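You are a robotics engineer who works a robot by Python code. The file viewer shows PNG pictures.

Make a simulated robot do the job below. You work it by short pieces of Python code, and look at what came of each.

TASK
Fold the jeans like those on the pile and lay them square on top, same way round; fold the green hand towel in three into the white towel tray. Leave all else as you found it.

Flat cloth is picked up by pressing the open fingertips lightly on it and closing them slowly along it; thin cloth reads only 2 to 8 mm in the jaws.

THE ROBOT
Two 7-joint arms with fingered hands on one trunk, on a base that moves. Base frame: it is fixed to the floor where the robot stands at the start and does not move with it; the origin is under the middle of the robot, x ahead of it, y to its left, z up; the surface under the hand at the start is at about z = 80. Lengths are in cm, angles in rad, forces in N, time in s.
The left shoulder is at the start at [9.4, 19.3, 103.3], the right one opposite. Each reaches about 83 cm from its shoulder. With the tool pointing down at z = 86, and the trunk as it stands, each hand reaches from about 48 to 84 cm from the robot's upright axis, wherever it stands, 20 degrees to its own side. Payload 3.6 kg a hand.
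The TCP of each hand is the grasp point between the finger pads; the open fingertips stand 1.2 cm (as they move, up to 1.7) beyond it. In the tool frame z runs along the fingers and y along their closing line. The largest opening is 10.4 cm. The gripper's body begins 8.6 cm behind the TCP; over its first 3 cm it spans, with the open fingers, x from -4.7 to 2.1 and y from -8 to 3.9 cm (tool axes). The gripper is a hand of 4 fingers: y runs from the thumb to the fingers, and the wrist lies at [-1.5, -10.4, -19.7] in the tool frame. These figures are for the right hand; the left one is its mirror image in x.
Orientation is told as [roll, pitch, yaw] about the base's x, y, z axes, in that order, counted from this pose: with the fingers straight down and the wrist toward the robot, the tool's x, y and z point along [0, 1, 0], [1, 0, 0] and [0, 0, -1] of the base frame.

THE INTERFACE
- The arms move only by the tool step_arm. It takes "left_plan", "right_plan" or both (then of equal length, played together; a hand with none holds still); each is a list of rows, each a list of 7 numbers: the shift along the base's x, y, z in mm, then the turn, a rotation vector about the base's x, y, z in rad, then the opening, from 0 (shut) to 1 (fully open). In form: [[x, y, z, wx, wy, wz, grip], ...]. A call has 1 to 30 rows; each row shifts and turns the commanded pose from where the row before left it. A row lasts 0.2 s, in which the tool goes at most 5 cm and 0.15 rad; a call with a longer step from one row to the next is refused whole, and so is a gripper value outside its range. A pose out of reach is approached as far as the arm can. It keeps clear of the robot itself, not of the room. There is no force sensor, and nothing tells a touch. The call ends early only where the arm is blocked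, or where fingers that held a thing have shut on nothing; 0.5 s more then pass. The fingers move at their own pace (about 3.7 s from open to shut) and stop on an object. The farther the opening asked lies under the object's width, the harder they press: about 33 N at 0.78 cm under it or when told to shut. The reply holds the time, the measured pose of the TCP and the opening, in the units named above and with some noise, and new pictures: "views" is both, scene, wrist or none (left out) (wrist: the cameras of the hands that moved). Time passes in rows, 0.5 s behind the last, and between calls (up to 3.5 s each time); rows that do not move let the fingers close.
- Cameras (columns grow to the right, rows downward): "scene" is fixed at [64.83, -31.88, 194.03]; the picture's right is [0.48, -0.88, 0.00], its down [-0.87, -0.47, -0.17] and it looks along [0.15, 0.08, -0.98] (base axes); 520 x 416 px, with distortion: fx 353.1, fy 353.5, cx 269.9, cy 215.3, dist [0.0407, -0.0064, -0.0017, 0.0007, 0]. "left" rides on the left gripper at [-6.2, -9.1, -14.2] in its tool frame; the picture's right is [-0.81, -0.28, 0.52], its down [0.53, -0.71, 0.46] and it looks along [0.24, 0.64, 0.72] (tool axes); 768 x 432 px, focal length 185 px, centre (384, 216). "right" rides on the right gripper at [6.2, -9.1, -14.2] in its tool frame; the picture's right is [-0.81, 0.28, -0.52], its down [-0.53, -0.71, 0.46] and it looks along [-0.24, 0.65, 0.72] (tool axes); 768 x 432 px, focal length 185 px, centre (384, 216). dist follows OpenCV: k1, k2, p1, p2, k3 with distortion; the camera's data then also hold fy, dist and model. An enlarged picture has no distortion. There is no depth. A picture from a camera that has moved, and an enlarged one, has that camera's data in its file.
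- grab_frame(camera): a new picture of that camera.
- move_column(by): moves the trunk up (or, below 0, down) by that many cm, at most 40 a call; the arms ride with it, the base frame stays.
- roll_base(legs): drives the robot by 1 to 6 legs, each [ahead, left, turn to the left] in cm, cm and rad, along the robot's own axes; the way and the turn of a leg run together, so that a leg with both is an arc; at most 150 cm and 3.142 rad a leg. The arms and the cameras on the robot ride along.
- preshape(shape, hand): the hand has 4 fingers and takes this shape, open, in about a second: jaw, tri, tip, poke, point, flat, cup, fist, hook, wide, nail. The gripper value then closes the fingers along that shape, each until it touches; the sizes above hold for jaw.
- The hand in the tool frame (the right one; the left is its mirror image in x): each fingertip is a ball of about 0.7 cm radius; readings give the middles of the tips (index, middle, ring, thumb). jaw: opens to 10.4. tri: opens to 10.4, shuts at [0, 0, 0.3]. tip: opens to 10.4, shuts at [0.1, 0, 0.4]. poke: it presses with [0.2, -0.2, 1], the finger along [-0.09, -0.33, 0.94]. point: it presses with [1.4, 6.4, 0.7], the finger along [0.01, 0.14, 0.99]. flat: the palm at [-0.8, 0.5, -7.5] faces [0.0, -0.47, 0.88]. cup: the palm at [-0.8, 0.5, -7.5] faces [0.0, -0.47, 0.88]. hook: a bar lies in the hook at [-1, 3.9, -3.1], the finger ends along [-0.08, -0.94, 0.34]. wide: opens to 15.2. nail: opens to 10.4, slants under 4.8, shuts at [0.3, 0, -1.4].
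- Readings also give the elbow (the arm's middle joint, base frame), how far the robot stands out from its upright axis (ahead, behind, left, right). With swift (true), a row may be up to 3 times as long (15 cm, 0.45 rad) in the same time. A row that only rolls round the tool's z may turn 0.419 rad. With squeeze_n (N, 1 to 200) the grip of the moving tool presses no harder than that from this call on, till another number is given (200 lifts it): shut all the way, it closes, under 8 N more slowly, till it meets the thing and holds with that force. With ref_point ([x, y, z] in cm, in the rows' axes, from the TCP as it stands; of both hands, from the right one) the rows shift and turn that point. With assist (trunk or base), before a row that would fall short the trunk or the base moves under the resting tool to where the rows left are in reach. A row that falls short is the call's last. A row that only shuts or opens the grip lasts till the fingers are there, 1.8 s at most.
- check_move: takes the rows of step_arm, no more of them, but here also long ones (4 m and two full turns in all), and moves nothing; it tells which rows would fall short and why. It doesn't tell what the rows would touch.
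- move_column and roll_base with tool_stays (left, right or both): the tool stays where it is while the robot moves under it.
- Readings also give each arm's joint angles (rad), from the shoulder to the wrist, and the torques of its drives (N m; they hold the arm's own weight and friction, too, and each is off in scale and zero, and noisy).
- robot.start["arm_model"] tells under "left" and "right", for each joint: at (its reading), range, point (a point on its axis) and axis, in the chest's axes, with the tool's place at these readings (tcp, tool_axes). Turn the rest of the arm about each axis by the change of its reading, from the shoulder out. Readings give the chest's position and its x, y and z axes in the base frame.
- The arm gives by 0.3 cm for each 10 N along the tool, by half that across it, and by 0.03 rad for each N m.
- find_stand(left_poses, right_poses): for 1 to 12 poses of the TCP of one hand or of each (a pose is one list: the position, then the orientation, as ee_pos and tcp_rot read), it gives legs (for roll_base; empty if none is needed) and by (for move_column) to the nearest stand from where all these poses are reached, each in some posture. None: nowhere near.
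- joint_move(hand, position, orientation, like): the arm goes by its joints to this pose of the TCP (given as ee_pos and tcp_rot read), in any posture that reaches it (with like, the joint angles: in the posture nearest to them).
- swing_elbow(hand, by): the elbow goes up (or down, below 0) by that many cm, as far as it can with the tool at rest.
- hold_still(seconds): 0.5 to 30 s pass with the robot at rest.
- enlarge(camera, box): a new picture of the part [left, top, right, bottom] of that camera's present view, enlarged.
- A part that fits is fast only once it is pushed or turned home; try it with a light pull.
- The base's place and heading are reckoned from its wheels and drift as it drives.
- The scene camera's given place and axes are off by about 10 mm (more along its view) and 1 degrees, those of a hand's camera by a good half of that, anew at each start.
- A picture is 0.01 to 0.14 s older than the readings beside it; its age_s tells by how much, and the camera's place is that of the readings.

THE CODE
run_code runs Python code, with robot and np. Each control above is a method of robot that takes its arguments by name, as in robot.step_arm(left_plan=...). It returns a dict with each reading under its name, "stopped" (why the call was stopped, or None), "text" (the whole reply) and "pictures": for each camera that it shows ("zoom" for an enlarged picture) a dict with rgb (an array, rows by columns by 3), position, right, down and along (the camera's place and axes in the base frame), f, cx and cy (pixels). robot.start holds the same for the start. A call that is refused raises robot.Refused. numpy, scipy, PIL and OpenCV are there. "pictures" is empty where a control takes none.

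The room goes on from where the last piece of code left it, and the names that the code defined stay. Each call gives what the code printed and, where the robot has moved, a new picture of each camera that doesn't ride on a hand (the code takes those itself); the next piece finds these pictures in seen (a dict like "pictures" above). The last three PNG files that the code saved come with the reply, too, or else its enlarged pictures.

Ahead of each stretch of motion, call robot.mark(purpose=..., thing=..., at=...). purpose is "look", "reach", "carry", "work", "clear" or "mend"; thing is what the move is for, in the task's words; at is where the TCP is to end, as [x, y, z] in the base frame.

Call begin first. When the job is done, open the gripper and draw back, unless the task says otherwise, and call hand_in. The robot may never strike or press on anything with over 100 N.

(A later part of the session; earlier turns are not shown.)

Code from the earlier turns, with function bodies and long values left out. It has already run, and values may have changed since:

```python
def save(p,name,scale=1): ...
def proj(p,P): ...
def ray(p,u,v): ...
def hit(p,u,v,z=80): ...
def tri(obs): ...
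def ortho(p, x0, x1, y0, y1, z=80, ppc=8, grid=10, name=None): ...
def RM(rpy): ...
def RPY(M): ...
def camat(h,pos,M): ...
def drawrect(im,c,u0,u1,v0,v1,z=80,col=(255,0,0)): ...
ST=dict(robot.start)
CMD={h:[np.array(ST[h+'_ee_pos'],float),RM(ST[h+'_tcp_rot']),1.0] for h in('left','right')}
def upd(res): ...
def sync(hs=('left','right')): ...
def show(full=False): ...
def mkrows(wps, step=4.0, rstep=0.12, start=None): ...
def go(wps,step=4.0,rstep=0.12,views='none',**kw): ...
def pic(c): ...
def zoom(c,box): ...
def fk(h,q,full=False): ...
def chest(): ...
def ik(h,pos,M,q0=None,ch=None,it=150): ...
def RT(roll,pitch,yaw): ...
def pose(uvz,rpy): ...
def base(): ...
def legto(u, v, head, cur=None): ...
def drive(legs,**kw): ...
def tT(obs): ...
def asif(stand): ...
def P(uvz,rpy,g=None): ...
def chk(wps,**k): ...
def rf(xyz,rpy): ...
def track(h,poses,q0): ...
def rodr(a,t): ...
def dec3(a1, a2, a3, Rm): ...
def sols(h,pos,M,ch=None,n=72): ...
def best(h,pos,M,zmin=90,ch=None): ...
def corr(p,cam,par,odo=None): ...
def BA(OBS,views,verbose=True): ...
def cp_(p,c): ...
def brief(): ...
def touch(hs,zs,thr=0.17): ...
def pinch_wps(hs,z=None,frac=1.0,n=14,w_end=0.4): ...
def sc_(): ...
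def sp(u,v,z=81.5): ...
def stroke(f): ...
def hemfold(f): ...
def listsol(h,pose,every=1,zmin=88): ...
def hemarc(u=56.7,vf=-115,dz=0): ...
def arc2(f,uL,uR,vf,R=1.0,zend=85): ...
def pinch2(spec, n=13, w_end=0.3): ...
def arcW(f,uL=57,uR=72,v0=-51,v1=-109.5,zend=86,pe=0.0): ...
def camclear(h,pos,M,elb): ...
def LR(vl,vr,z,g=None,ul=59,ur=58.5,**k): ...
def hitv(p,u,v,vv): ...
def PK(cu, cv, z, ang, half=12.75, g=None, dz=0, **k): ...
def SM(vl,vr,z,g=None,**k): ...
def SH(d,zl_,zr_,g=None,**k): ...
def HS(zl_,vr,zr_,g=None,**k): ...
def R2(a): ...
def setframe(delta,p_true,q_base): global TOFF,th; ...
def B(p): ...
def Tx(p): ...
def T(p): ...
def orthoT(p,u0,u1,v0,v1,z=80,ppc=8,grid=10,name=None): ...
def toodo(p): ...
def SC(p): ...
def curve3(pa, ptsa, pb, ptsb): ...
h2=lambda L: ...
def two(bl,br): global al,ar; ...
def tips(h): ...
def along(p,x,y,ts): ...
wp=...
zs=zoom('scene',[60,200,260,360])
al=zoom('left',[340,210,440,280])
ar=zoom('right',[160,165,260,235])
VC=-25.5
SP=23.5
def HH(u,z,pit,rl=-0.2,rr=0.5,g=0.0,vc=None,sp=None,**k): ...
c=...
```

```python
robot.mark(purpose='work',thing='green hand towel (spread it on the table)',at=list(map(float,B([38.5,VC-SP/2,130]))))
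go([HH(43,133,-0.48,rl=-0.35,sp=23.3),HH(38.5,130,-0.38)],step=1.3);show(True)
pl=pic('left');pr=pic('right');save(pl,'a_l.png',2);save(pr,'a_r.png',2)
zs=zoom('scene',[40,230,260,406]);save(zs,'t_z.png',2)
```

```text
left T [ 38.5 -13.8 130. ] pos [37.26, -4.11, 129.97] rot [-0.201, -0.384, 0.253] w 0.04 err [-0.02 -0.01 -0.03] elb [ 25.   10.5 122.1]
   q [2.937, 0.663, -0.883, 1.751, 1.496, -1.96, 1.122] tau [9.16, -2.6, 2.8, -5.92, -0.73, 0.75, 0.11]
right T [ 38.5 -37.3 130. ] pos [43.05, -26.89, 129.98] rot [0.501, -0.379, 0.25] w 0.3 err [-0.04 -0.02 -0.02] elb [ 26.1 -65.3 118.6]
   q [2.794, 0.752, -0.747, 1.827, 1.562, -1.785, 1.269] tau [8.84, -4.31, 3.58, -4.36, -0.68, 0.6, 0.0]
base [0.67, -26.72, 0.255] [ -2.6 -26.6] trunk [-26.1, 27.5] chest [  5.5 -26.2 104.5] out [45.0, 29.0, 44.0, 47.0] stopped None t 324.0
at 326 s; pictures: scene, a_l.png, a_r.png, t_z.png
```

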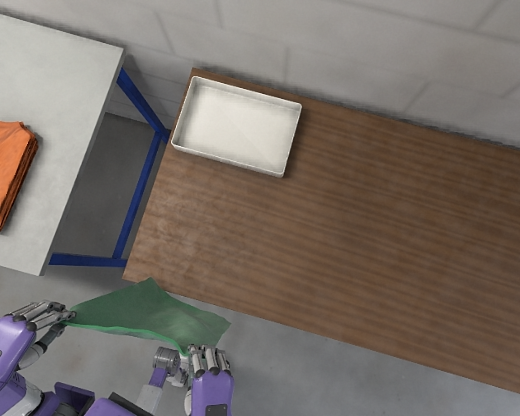

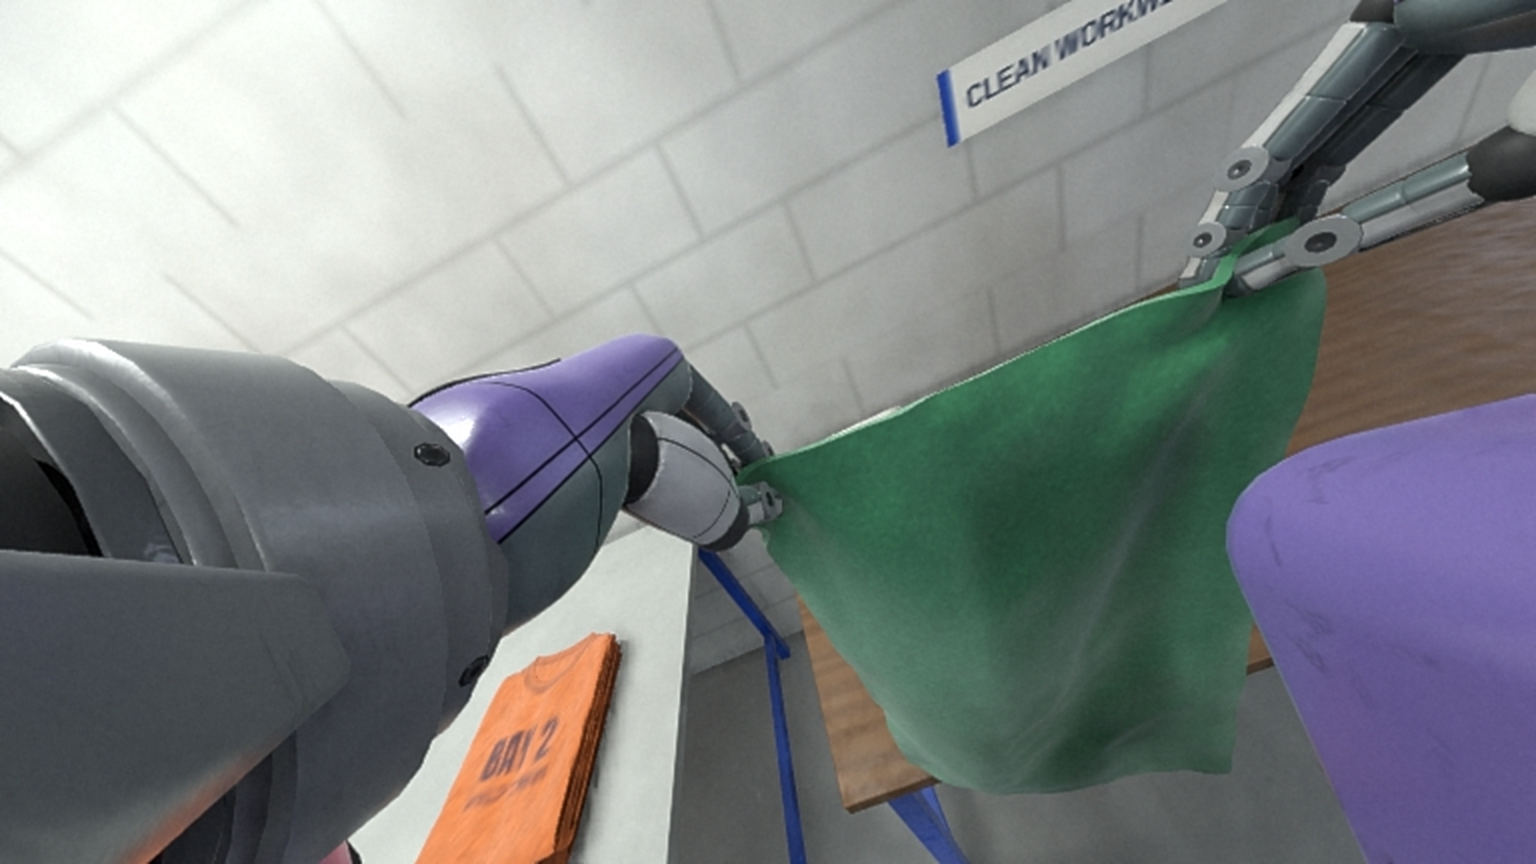

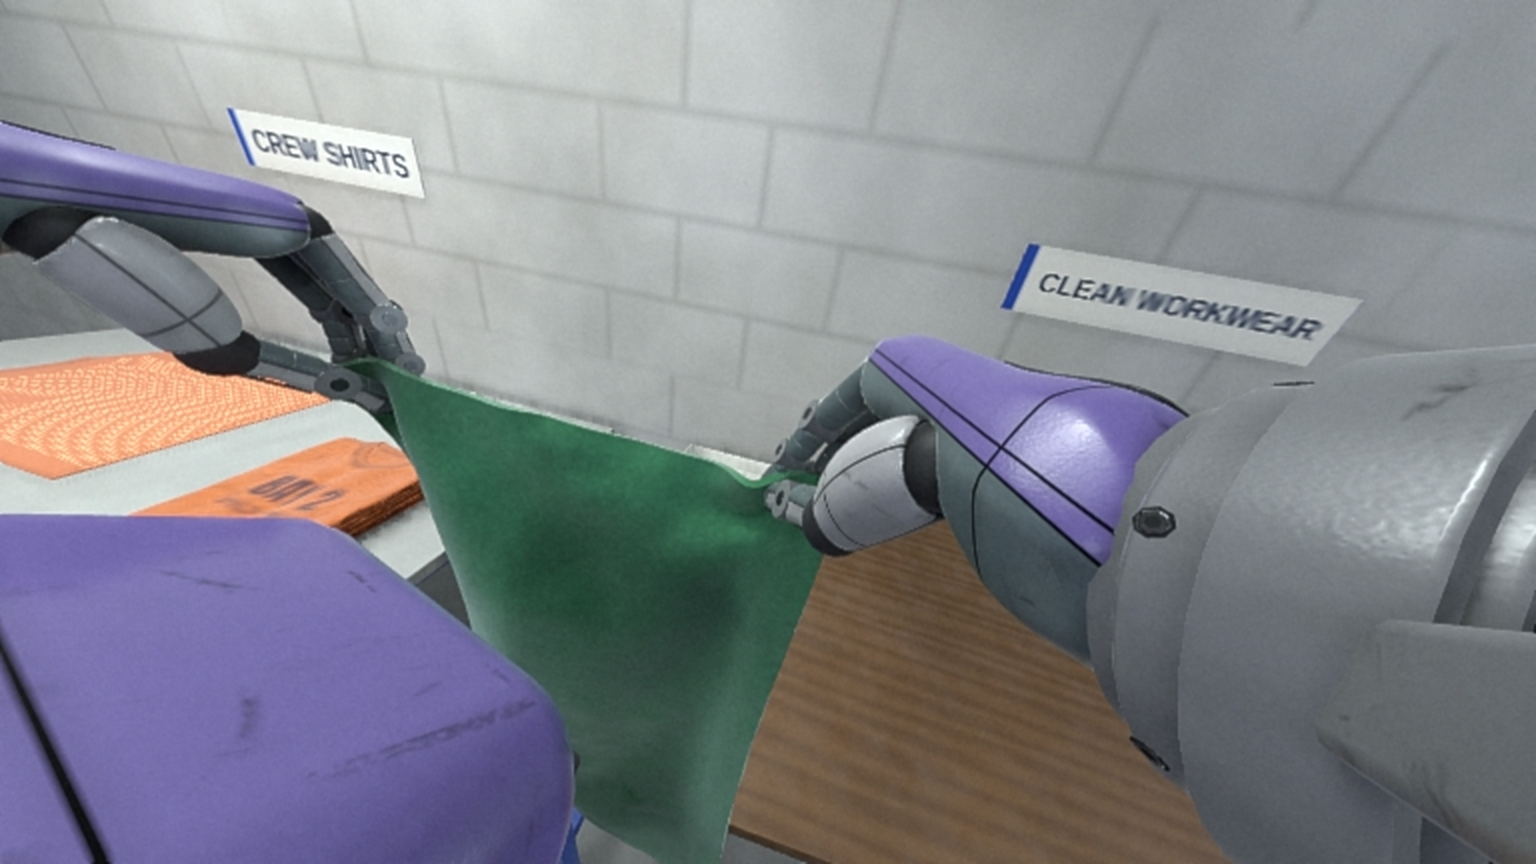

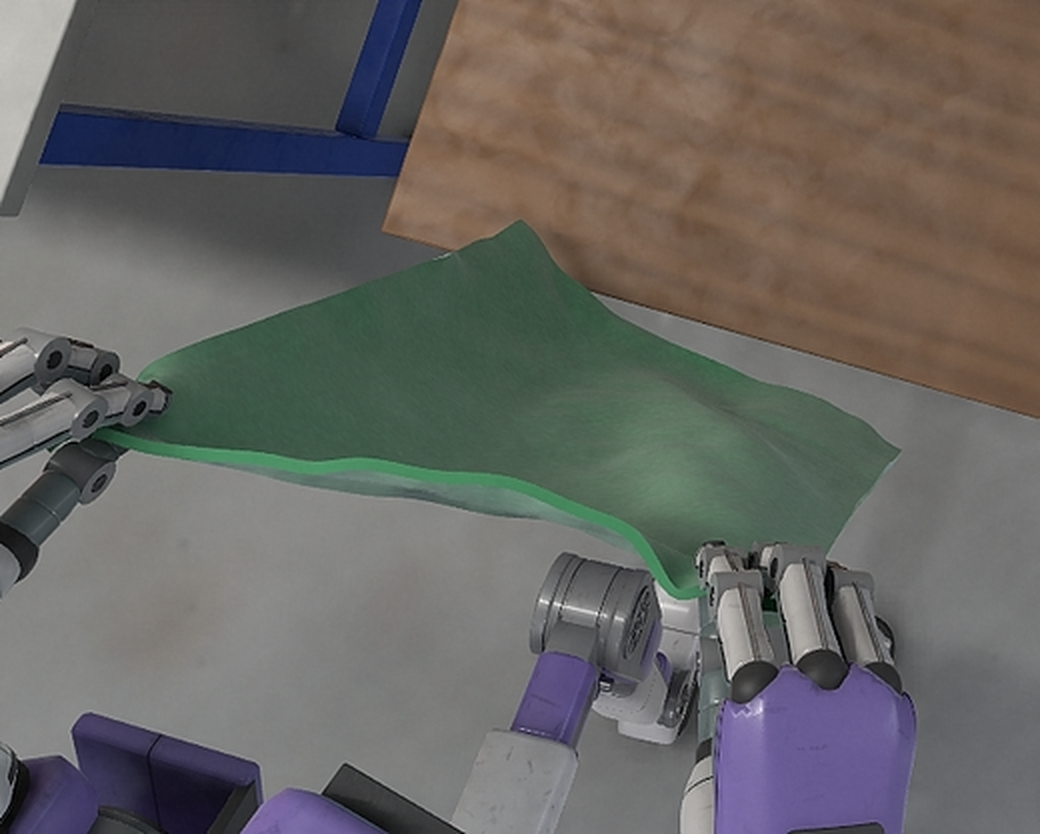

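```python
pl=pic('left');zs=zoom('scene',[110,250,250,362]);save(zs,'t_z.png',2)
al=zoom('left',[420,320,640,420]);save(al,'a_zl.png',2)
print('cams',T(pl['position']),T(pic('right')['position']))
```

```text
cams [ 24.5 -17.1 140.6] [ 24.3 -38.6 141. ]
at 328 s; pictures: t_z.png, a_zl.png
```

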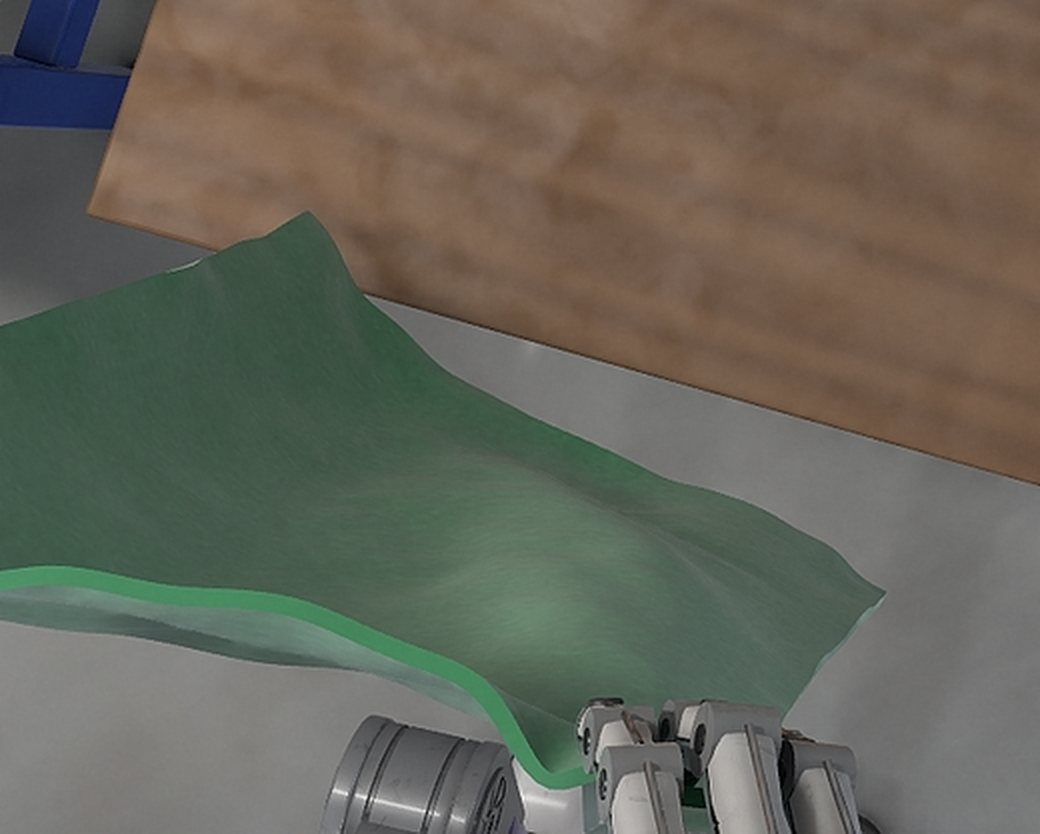

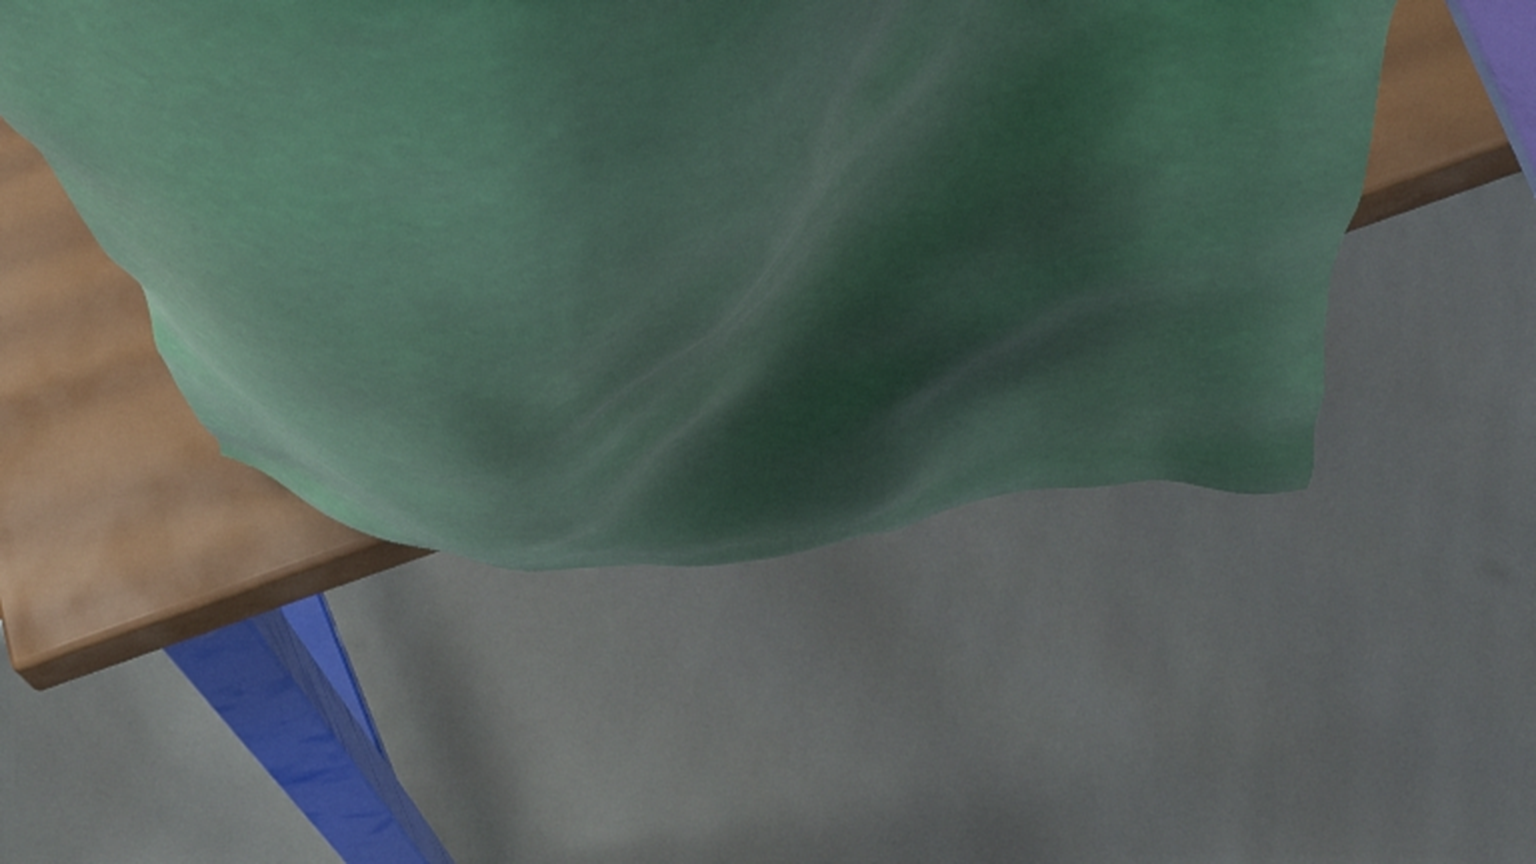

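```python
alc=cp_(al,'left');zso=SC(zs)
print('C',tT([(alc,219/2,451/2),(zso,308/2,211/2)]))
print('D',tT([(alc,1311/2,488/2),(zso,885/2,594/2)]))
print('table corner',T(hit(alc,14/2,665/2,80)),T(hit(zso,88/2,212/2,80)))
print('bottom edge',*curve3(zso,h2([(365,295),(450,372),(560,425),(670,478),(780,520)]),alc,h2([(219,451),(280,483),(350,527),(430,550),(520,570),(700,566),(850,540),(1000,495),(1160,480),(1250,494),(1311,488)])),sep='\n')
```

```text
C (array([ 44.3, -11.2,  82.6]), [0.13, 0.13])
D (array([ 35.7, -38.9,  82.5]), [0.03, 0.03])
table corner [41.6 -1.4 80. ] [41.5 -1.5 80. ]
bottom edge
(array([ 41.5, -14.5,  81.8]), np.float64(0.4))
(array([ 39.4, -18.8,  81.6]), np.float64(1.1))
(array([ 38.4, -23.7,  80.8]), np.float64(0.6))
(array([ 37.7, -28.9,  81.7]), np.float64(1.1))
(array([ 37.3, -33.8,  81.8]), np.float64(0.9))
at 328 s; pictures: none, as the robot has not moved
```

```python
robot.mark(purpose='work',thing='green hand towel (spread it on the table)',at=list(map(float,B([34.5,VC-SP/2,123]))))
drive([[-5.2,0,0]]);CMD['left'][2]=0.0;CMD['right'][2]=0.0
show()
wp=[HH(34.3,123.0,-0.3)]
c=chk(wp+[HH(42,121,-0.3),HH(52,116,-0.4),HH(63,108,-0.5),HH(72,99,-0.65),HH(78,92,-0.75)])
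if 'every row' in c['text']:
    go(wp,step=1.2);show(True)
    pl=pic('left');save(pl,'a_l.png',2);zs=zoom('scene',[110,250,250,362]);save(zs,'t_z.png',2)
```

```text
left T [ 33.4 -13.8 129.9] pos [32.39, -5.37, 129.93] rot [-0.201, -0.382, 0.255] w 0.04 err [0. 0. 0.] elb [ 19.8  10.5 122.1]
right T [ 33.4 -37.3 129.9] pos [38.13, -28.16, 129.94] rot [0.499, -0.377, 0.25] w 0.3 err [0. 0. 0.] elb [ 20.9 -65.3 118.6]
base [-4.11, -27.36, 0.249] [ -7.4 -26.1] trunk [-26.1, 27.5] chest [  0.4 -26.2 104.5] out [45.0, 29.0, 44.0, 47.0] stopped None t 329.9
every row is in reach
left T [ 34.3 -13.8 122.9] pos [33.17, -5.16, 122.91] rot [-0.204, -0.302, 0.251] w 0.04 err [-0.04 -0.02 -0.09] elb [ 21.2  12.7 118.2]
   q [2.782, 0.749, -0.867, 1.953, 1.541, -1.925, 1.236] tau [9.55, -2.01, 3.95, -5.93, -0.62, 0.68, 0.09]
right T [ 34.2 -37.3 123. ] pos [38.94, -27.98, 122.98] rot [0.499, -0.3, 0.253] w 0.3 err [-0.08 -0.07 -0.02] elb [ 21.4 -67.5 114.4]
   q [2.627, 0.846, -0.73, 2.023, 1.59, -1.731, 1.353] tau [8.7, -3.05, 4.6, -4.54, -0.57, 0.63, -0.03]
base [-4.13, -27.37, 0.249] [ -7.4 -26.1] trunk [-26.1, 27.5] chest [  0.4 -26.2 104.5] out [46.0, 29.0, 46.0, 49.0] stopped None t 331.7
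at 333 s; pictures: scene, a_l.png, t_z.png
```

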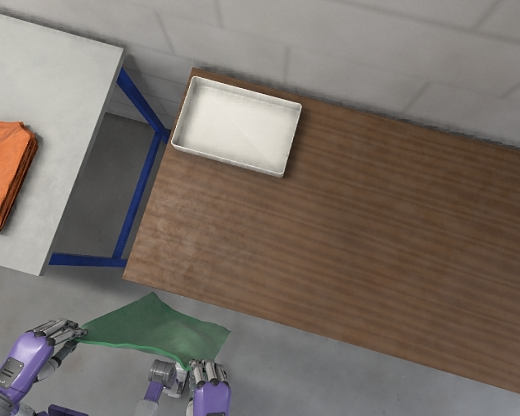

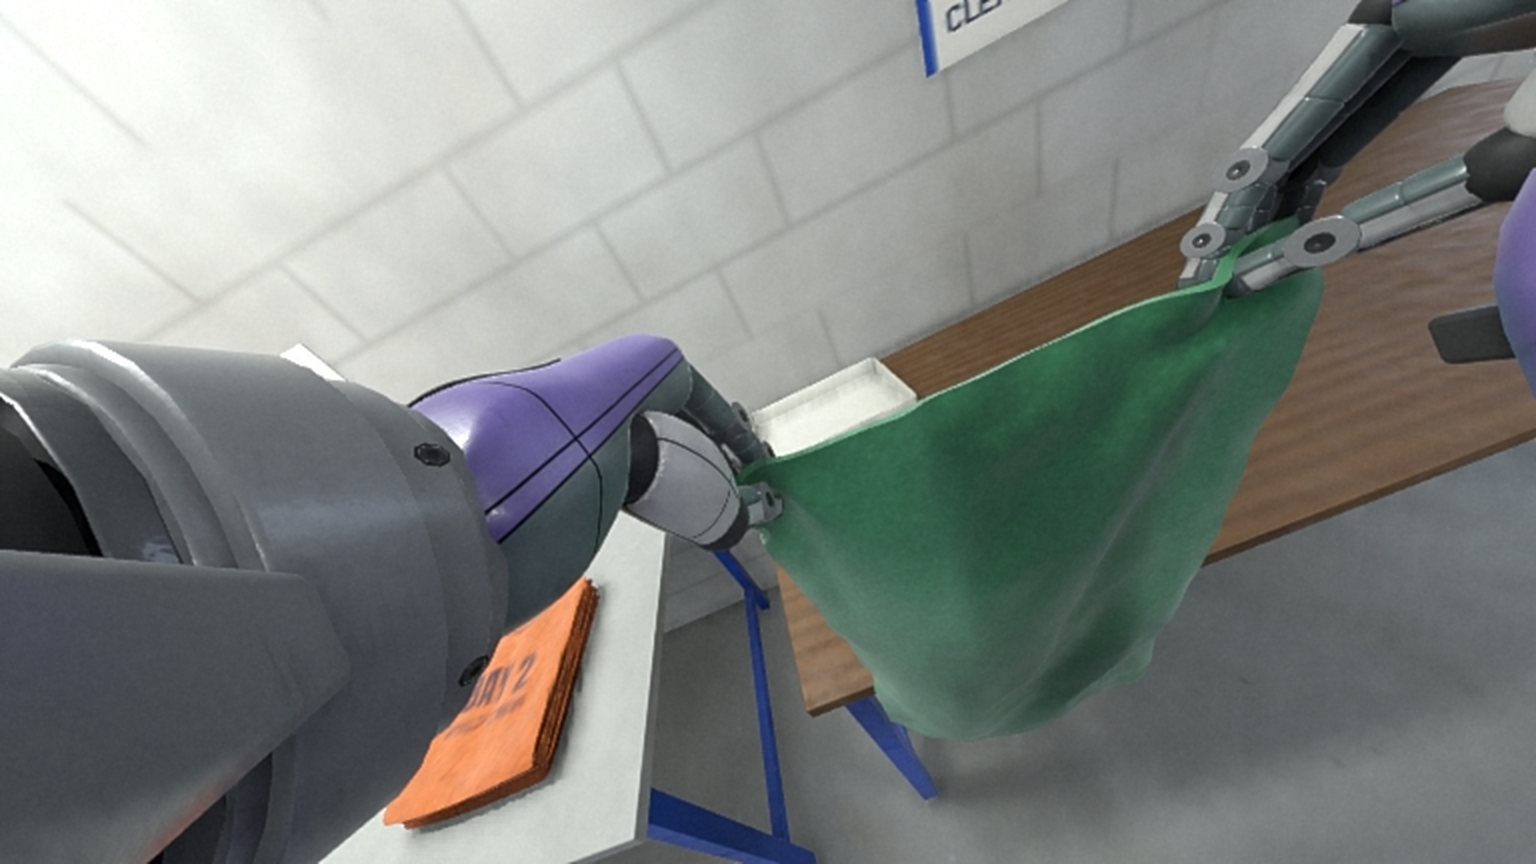

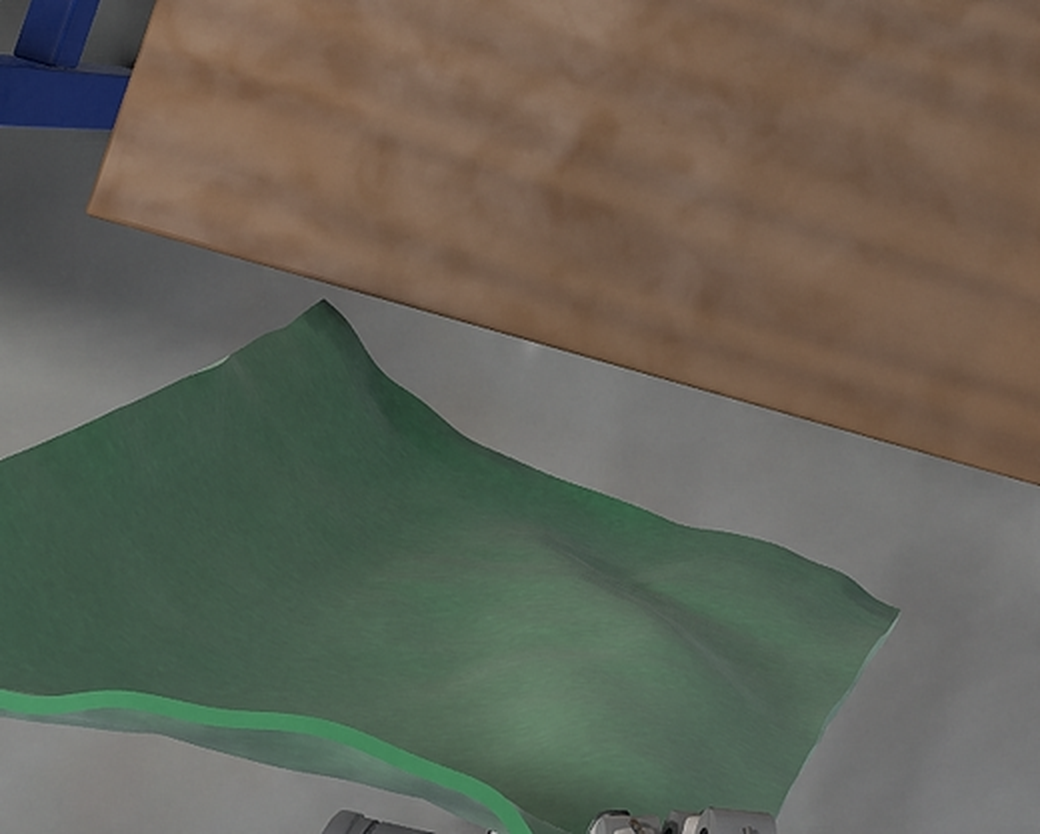

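```python
wp=[HH(38,120.5,-0.3),HH(46,118,-0.33),HH(56,113,-0.42),HH(66,105,-0.55),HH(73.5,98,-0.67),HH(78,93.5,-0.75)]
c=chk(wp)
if 'every row' in c['text']:
    robot.mark(purpose='work',thing='green hand towel (spread it on the table)',at=list(map(float,B([78,VC-SP/2,93.5]))))
    go(wp,step=2.2);show(True)
    pl=pic('left');pr=pic('right');save(pl,'a_l.png',2);save(pr,'a_r.png',2);zs=zoom('scene',[100,150,300,310]);save(zs,'t_z.png',2)
```

```text
every row is in reach
left T [ 78.  -13.9  93.6] pos [75.56, 5.55, 93.6] rot [-0.195, -0.749, 0.243] w 0.04 err [ 0.   -0.11  0.1 ] elb [31.   3.1 97.5]
   q [1.967, 0.41, -1.159, 0.99, 0.363, -0.456, 1.002] tau [19.75, 0.13, 7.81, 2.4, -0.34, 0.87, 0.17]
right T [ 77.9 -37.3  93.6] pos [81.28, -17.21, 93.56] rot [0.503, -0.751, 0.249] w 0.3 err [-0.08 -0.1   0.06] elb [ 31.1 -55.8  97.6]
   q [1.969, 0.426, -1.178, 0.84, 1.403, -0.175, 0.175] tau [18.02, 1.03, 6.33, 2.91, 0.39, 1.04, -0.12]
base [-4.13, -27.37, 0.249] [ -7.4 -26.1] trunk [-26.1, 27.5] chest [  0.4 -26.3 104.5] out [88.0, 29.0, 37.0, 37.0] stopped None t 342.5
at 344 s; pictures: scene, a_l.png, a_r.png, t_z.png
```

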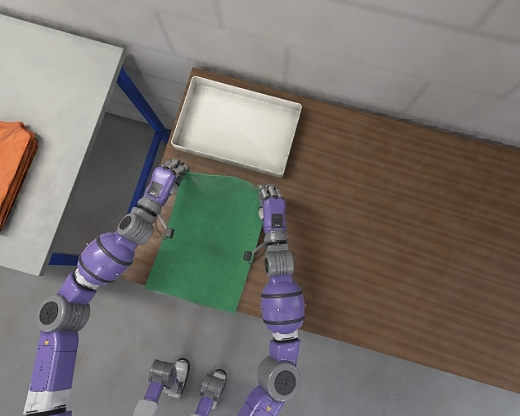

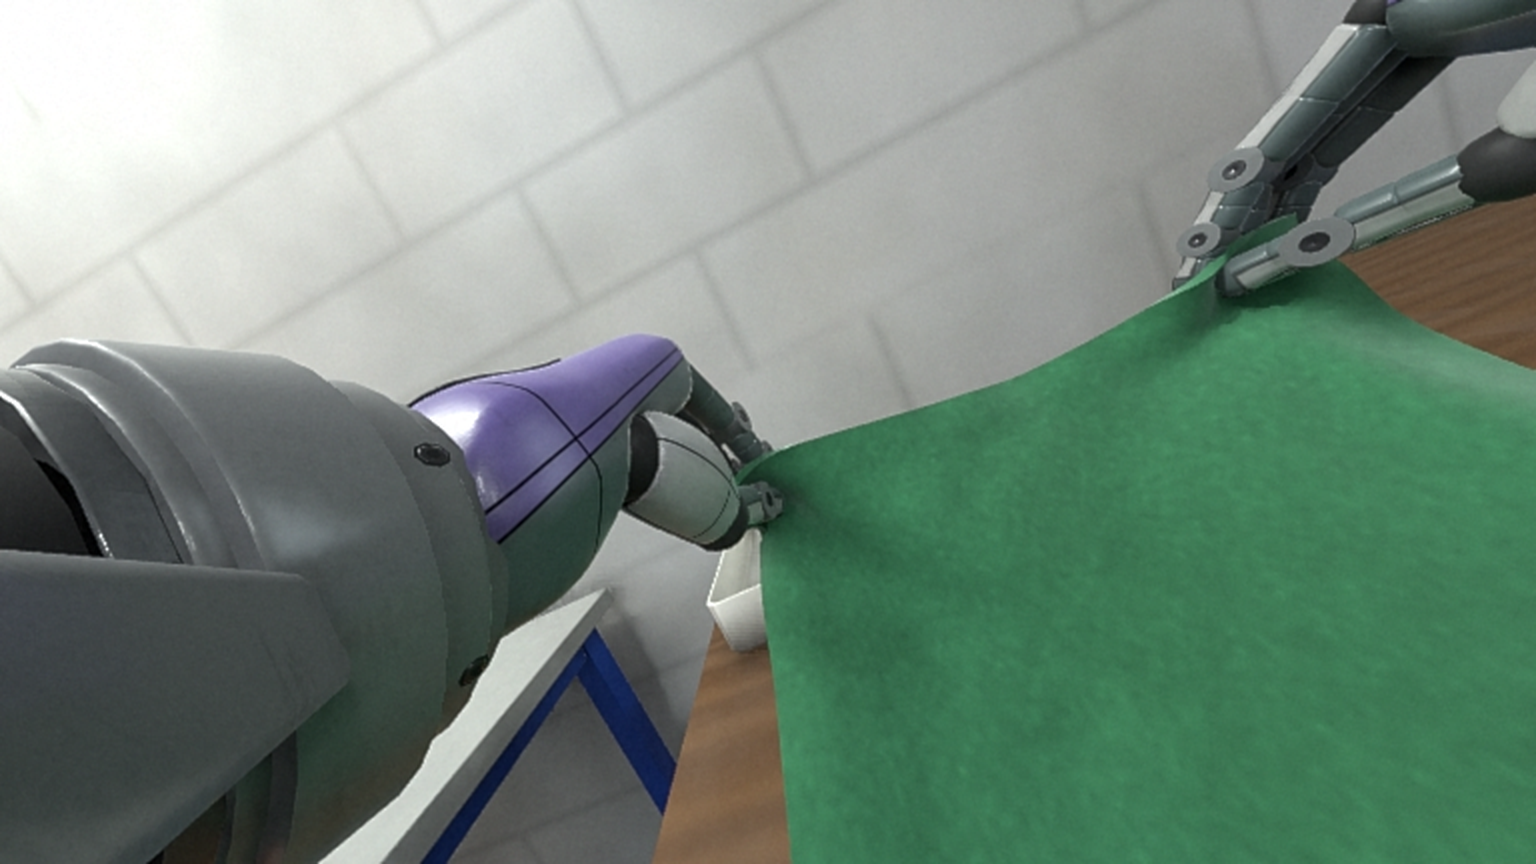

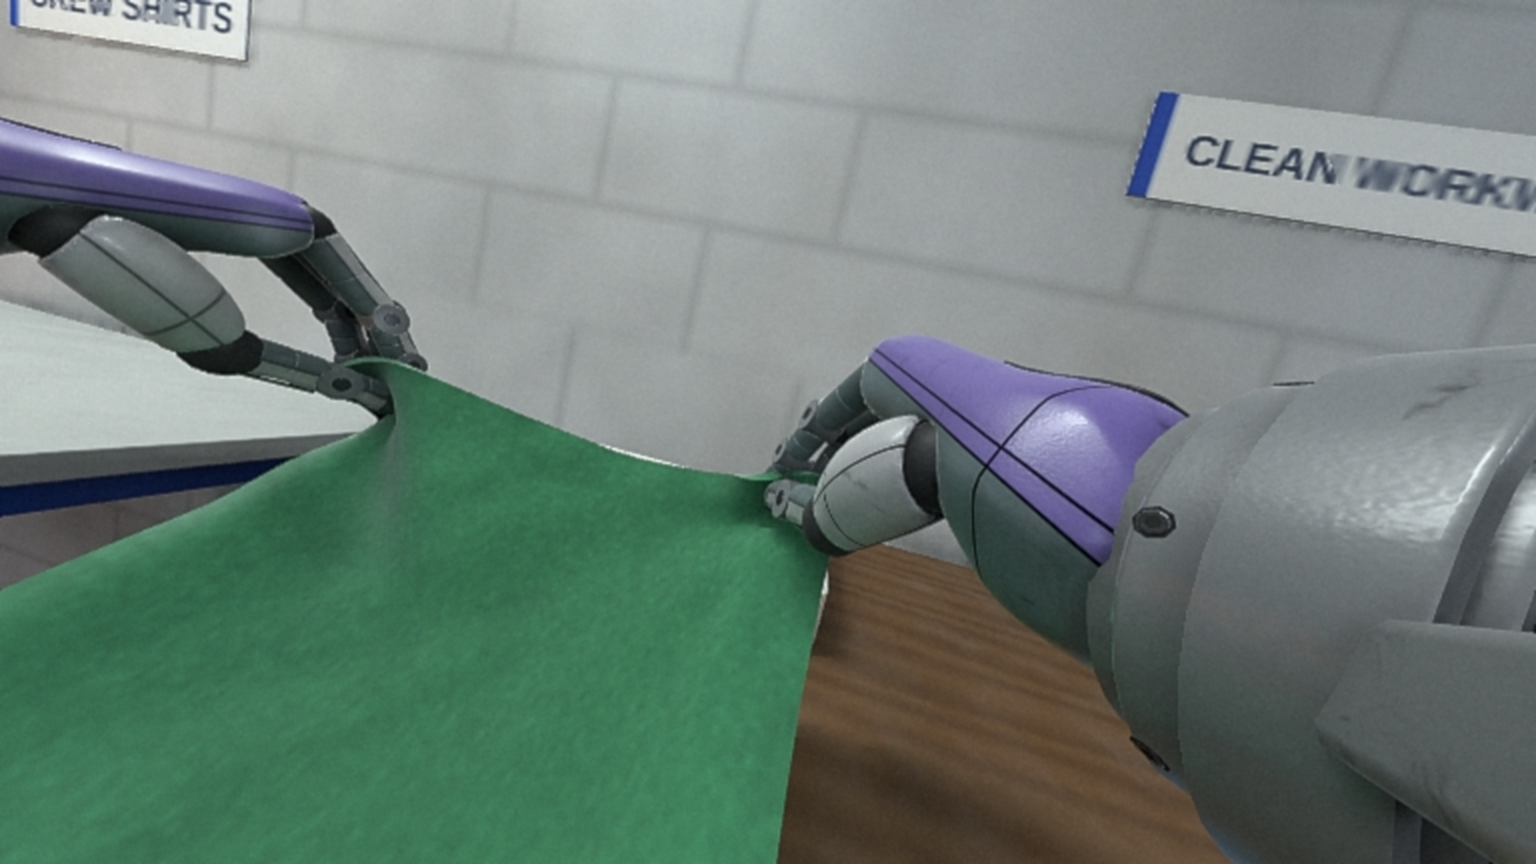

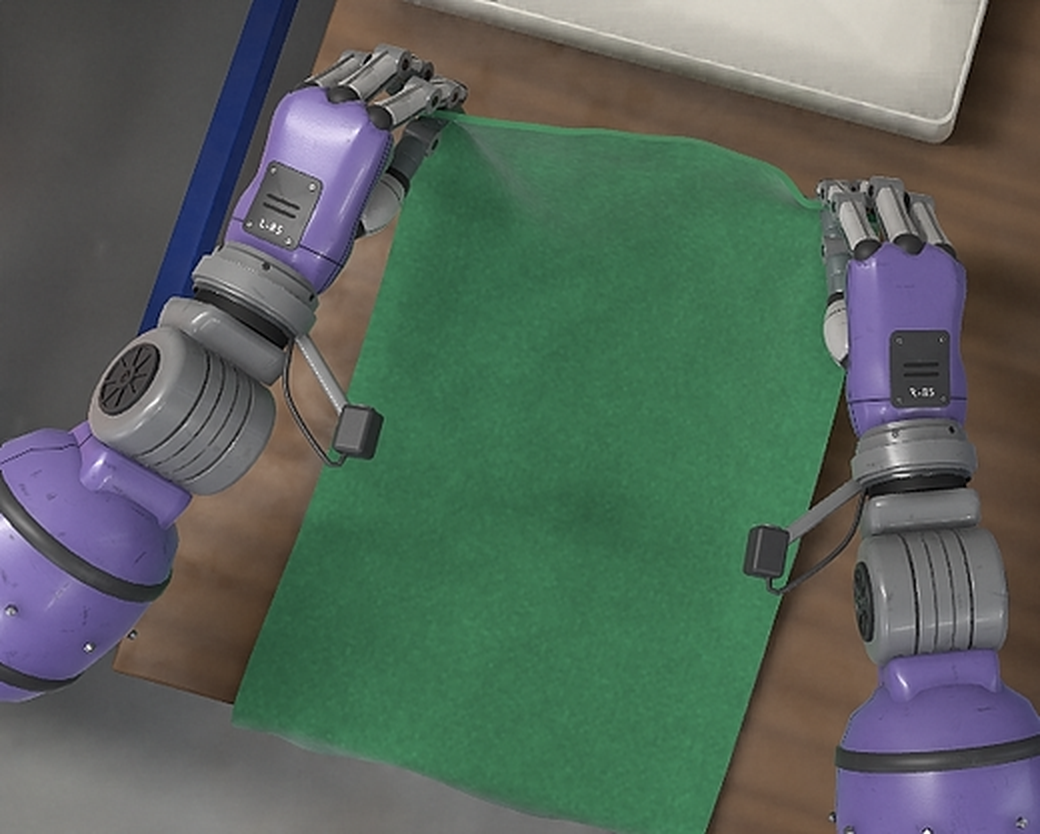

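```python
wp=[HH(82.0,91.5,-0.8)]
c=chk(wp)
if 'every row' in c['text']:
    go(wp,step=1.0);show(True)
    zs=zoom('scene',[120,235,260,347]);save(zs,'t_z.png',2)
    ps=pic('scene');orthoT(SC(zoom('scene',[90,130,330,322])),34,92,-50,0,z=80.3,ppc=16,grid=5,name='t_o.png')
```

```text
right hand would fall short: row 1 (row 1: the arm is stretched; short by 1.1 cm and 0.017 rad; the last pose is in reach with the trunk moved by -5.0 cm; with assist the robot looks for a place from which the rows are in reach)
at 344 s; pictures: scene
```

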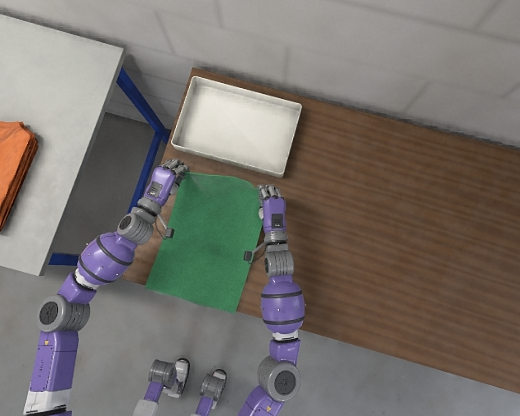

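```python
wp=[HH(79.6,97.3,-0.8)]
c=chk(wp+[HH(79.3,90,-0.8),HH(73,89.5,-0.75),HH(64,87.3,-0.68),HH(58.3,83.2,-0.6)])
if 'every row' in c['text']:
    go(wp,step=1.0);show(True)
    zs=zoom('scene',[120,235,260,347]);save(zs,'t_z.png',2)
    orthoT(SC(zoom('scene',[90,130,330,322])),34,92,-50,0,z=80.3,ppc=16,grid=5,name='t_o.png')
```

```text
every row is in reach
left T [ 79.5 -13.8  97.4] pos [77.06, 5.94, 97.39] rot [-0.199, -0.798, 0.246] w 0.04 err [-0.05 -0.11  0.09] elb [31.8  1.9 99.8]
   q [2.053, 0.37, -1.201, 0.883, 0.41, -0.398, 0.984] tau [20.13, -0.08, 7.23, 2.18, -0.31, 0.89, 0.14]
right T [ 79.5 -37.4  97.4] pos [82.89, -16.84, 97.38] rot [0.504, -0.799, 0.248] w 0.3 err [-0.02 -0.12  0.08] elb [ 32.  -53.4  98.7]
   q [2.002, 0.337, -1.03, 0.691, 1.651, -0.234, -0.218] tau [19.33, 0.51, 5.72, 4.04, 0.26, 0.79, 0.01]
base [-4.14, -27.37, 0.249] [ -7.4 -26.1] trunk [-26.1, 27.5] chest [  0.4 -26.3 104.5] out [90.0, 29.0, 35.0, 35.0] stopped None t 345.6
at 346 s; pictures: scene, t_z.png, t_o.png
```

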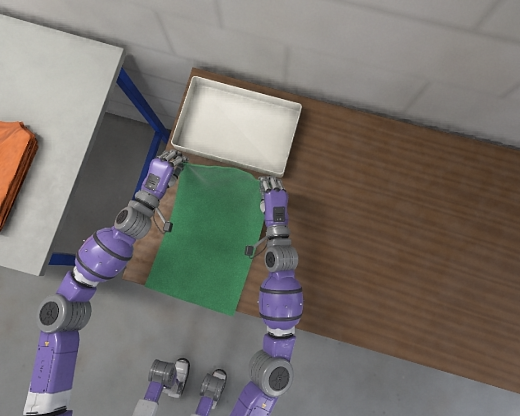

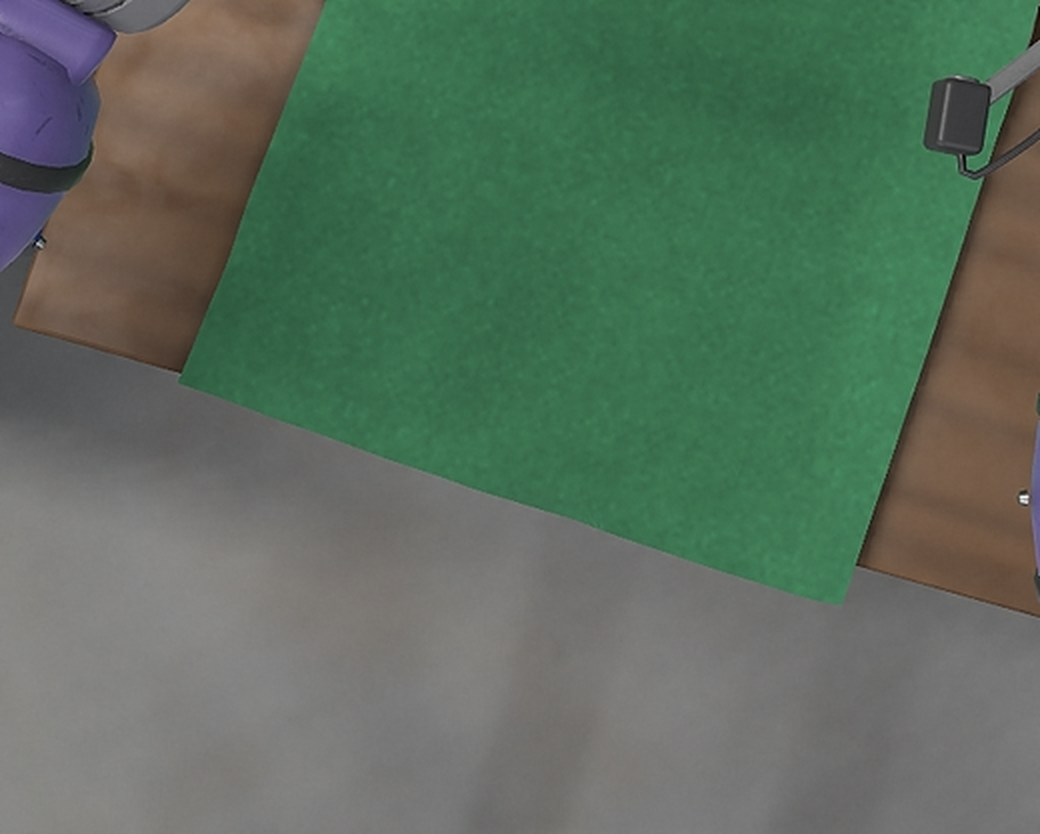

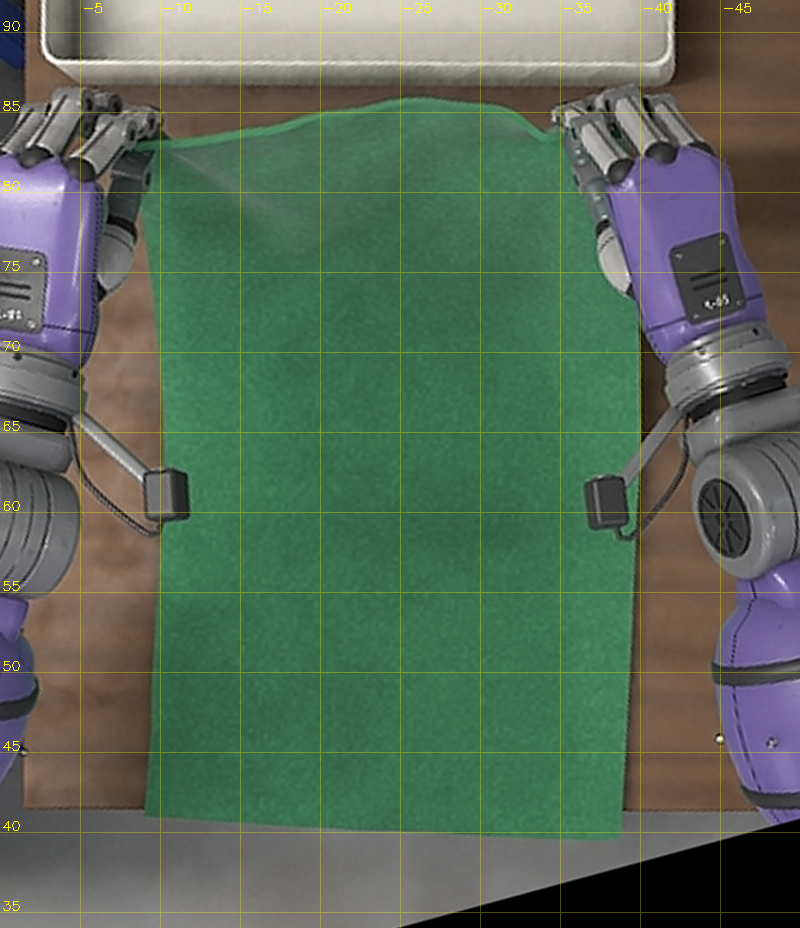

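```python
def H2(u,z,pit,vc,sp,sk=0.0,g=0.0,rl=-0.2,rr=0.5,yl=0.0,yr=0.0,**k):
    return dict(left=P([u-sk*sp/2,vc+sp/2,z],[rl,pit,yl],g),right=P([u+sk*sp/2,vc-sp/2,z],[rr,pit,yr],g),**k)
wp=[H2(79.2,90,-0.8,-25.6,23.7,-0.02),H2(74.5,89.2,-0.75,-25.5,23.9,-0.04),H2(67,87.3,-0.68,-25.2,24,-0.05),H2(62.6,84.8,-0.62,-25.0,24,-0.05),H2(61.0,83.2,-0.6,-24.9,24,-0.05,step=1.2)]
c=chk(wp)
if 'every row' in c['text']:
    robot.mark(purpose='work',thing='green hand towel (first fold)',at=list(map(float,B([60.4,-36.9,83.2]))))
    go(wp,step=2.0);show(True)
    pl=pic('left');pr=pic('right');save(pl,'a_l.png',2);save(pr,'a_r.png',2)
    orthoT(SC(zoom('scene',[90,130,330,322])),34,92,-50,0,z=81,ppc=16,grid=5,name='t_o.png')
```

```text
every row is in reach
left T [ 61.5 -13.   83.3] pos [59.4, 2.32, 83.3] rot [-0.204, -0.604, 0.253] w 0.04 err [-0.05 -0.11  0.1 ] elb [22.  13.1 90.1]
   q [1.559, 0.771, -1.045, 1.817, 0.141, -0.843, 1.244] tau [14.65, 1.99, 8.77, 2.47, -0.46, 0.69, 0.12]
right T [ 60.3 -37.   83.3] pos [64.17, -21.24, 83.32] rot [0.499, -0.606, 0.253] w 0.3 err [-0.05 -0.12  0.12] elb [ 18.6 -61.9  82.5]
   q [1.203, 0.606, -0.539, 1.785, 0.492, -0.637, 0.742] tau [12.3, 5.64, 6.51, 5.86, -0.07, 0.91, -0.03]
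base [-4.13, -27.37, 0.249] [ -7.4 -26.1] trunk [-26.1, 27.5] chest [  0.3 -26.2 104.6] out [72.0, 29.0, 47.0, 44.0] stopped None t 349.9
at 350 s; pictures: scene, a_l.png, a_r.png, t_o.png
```

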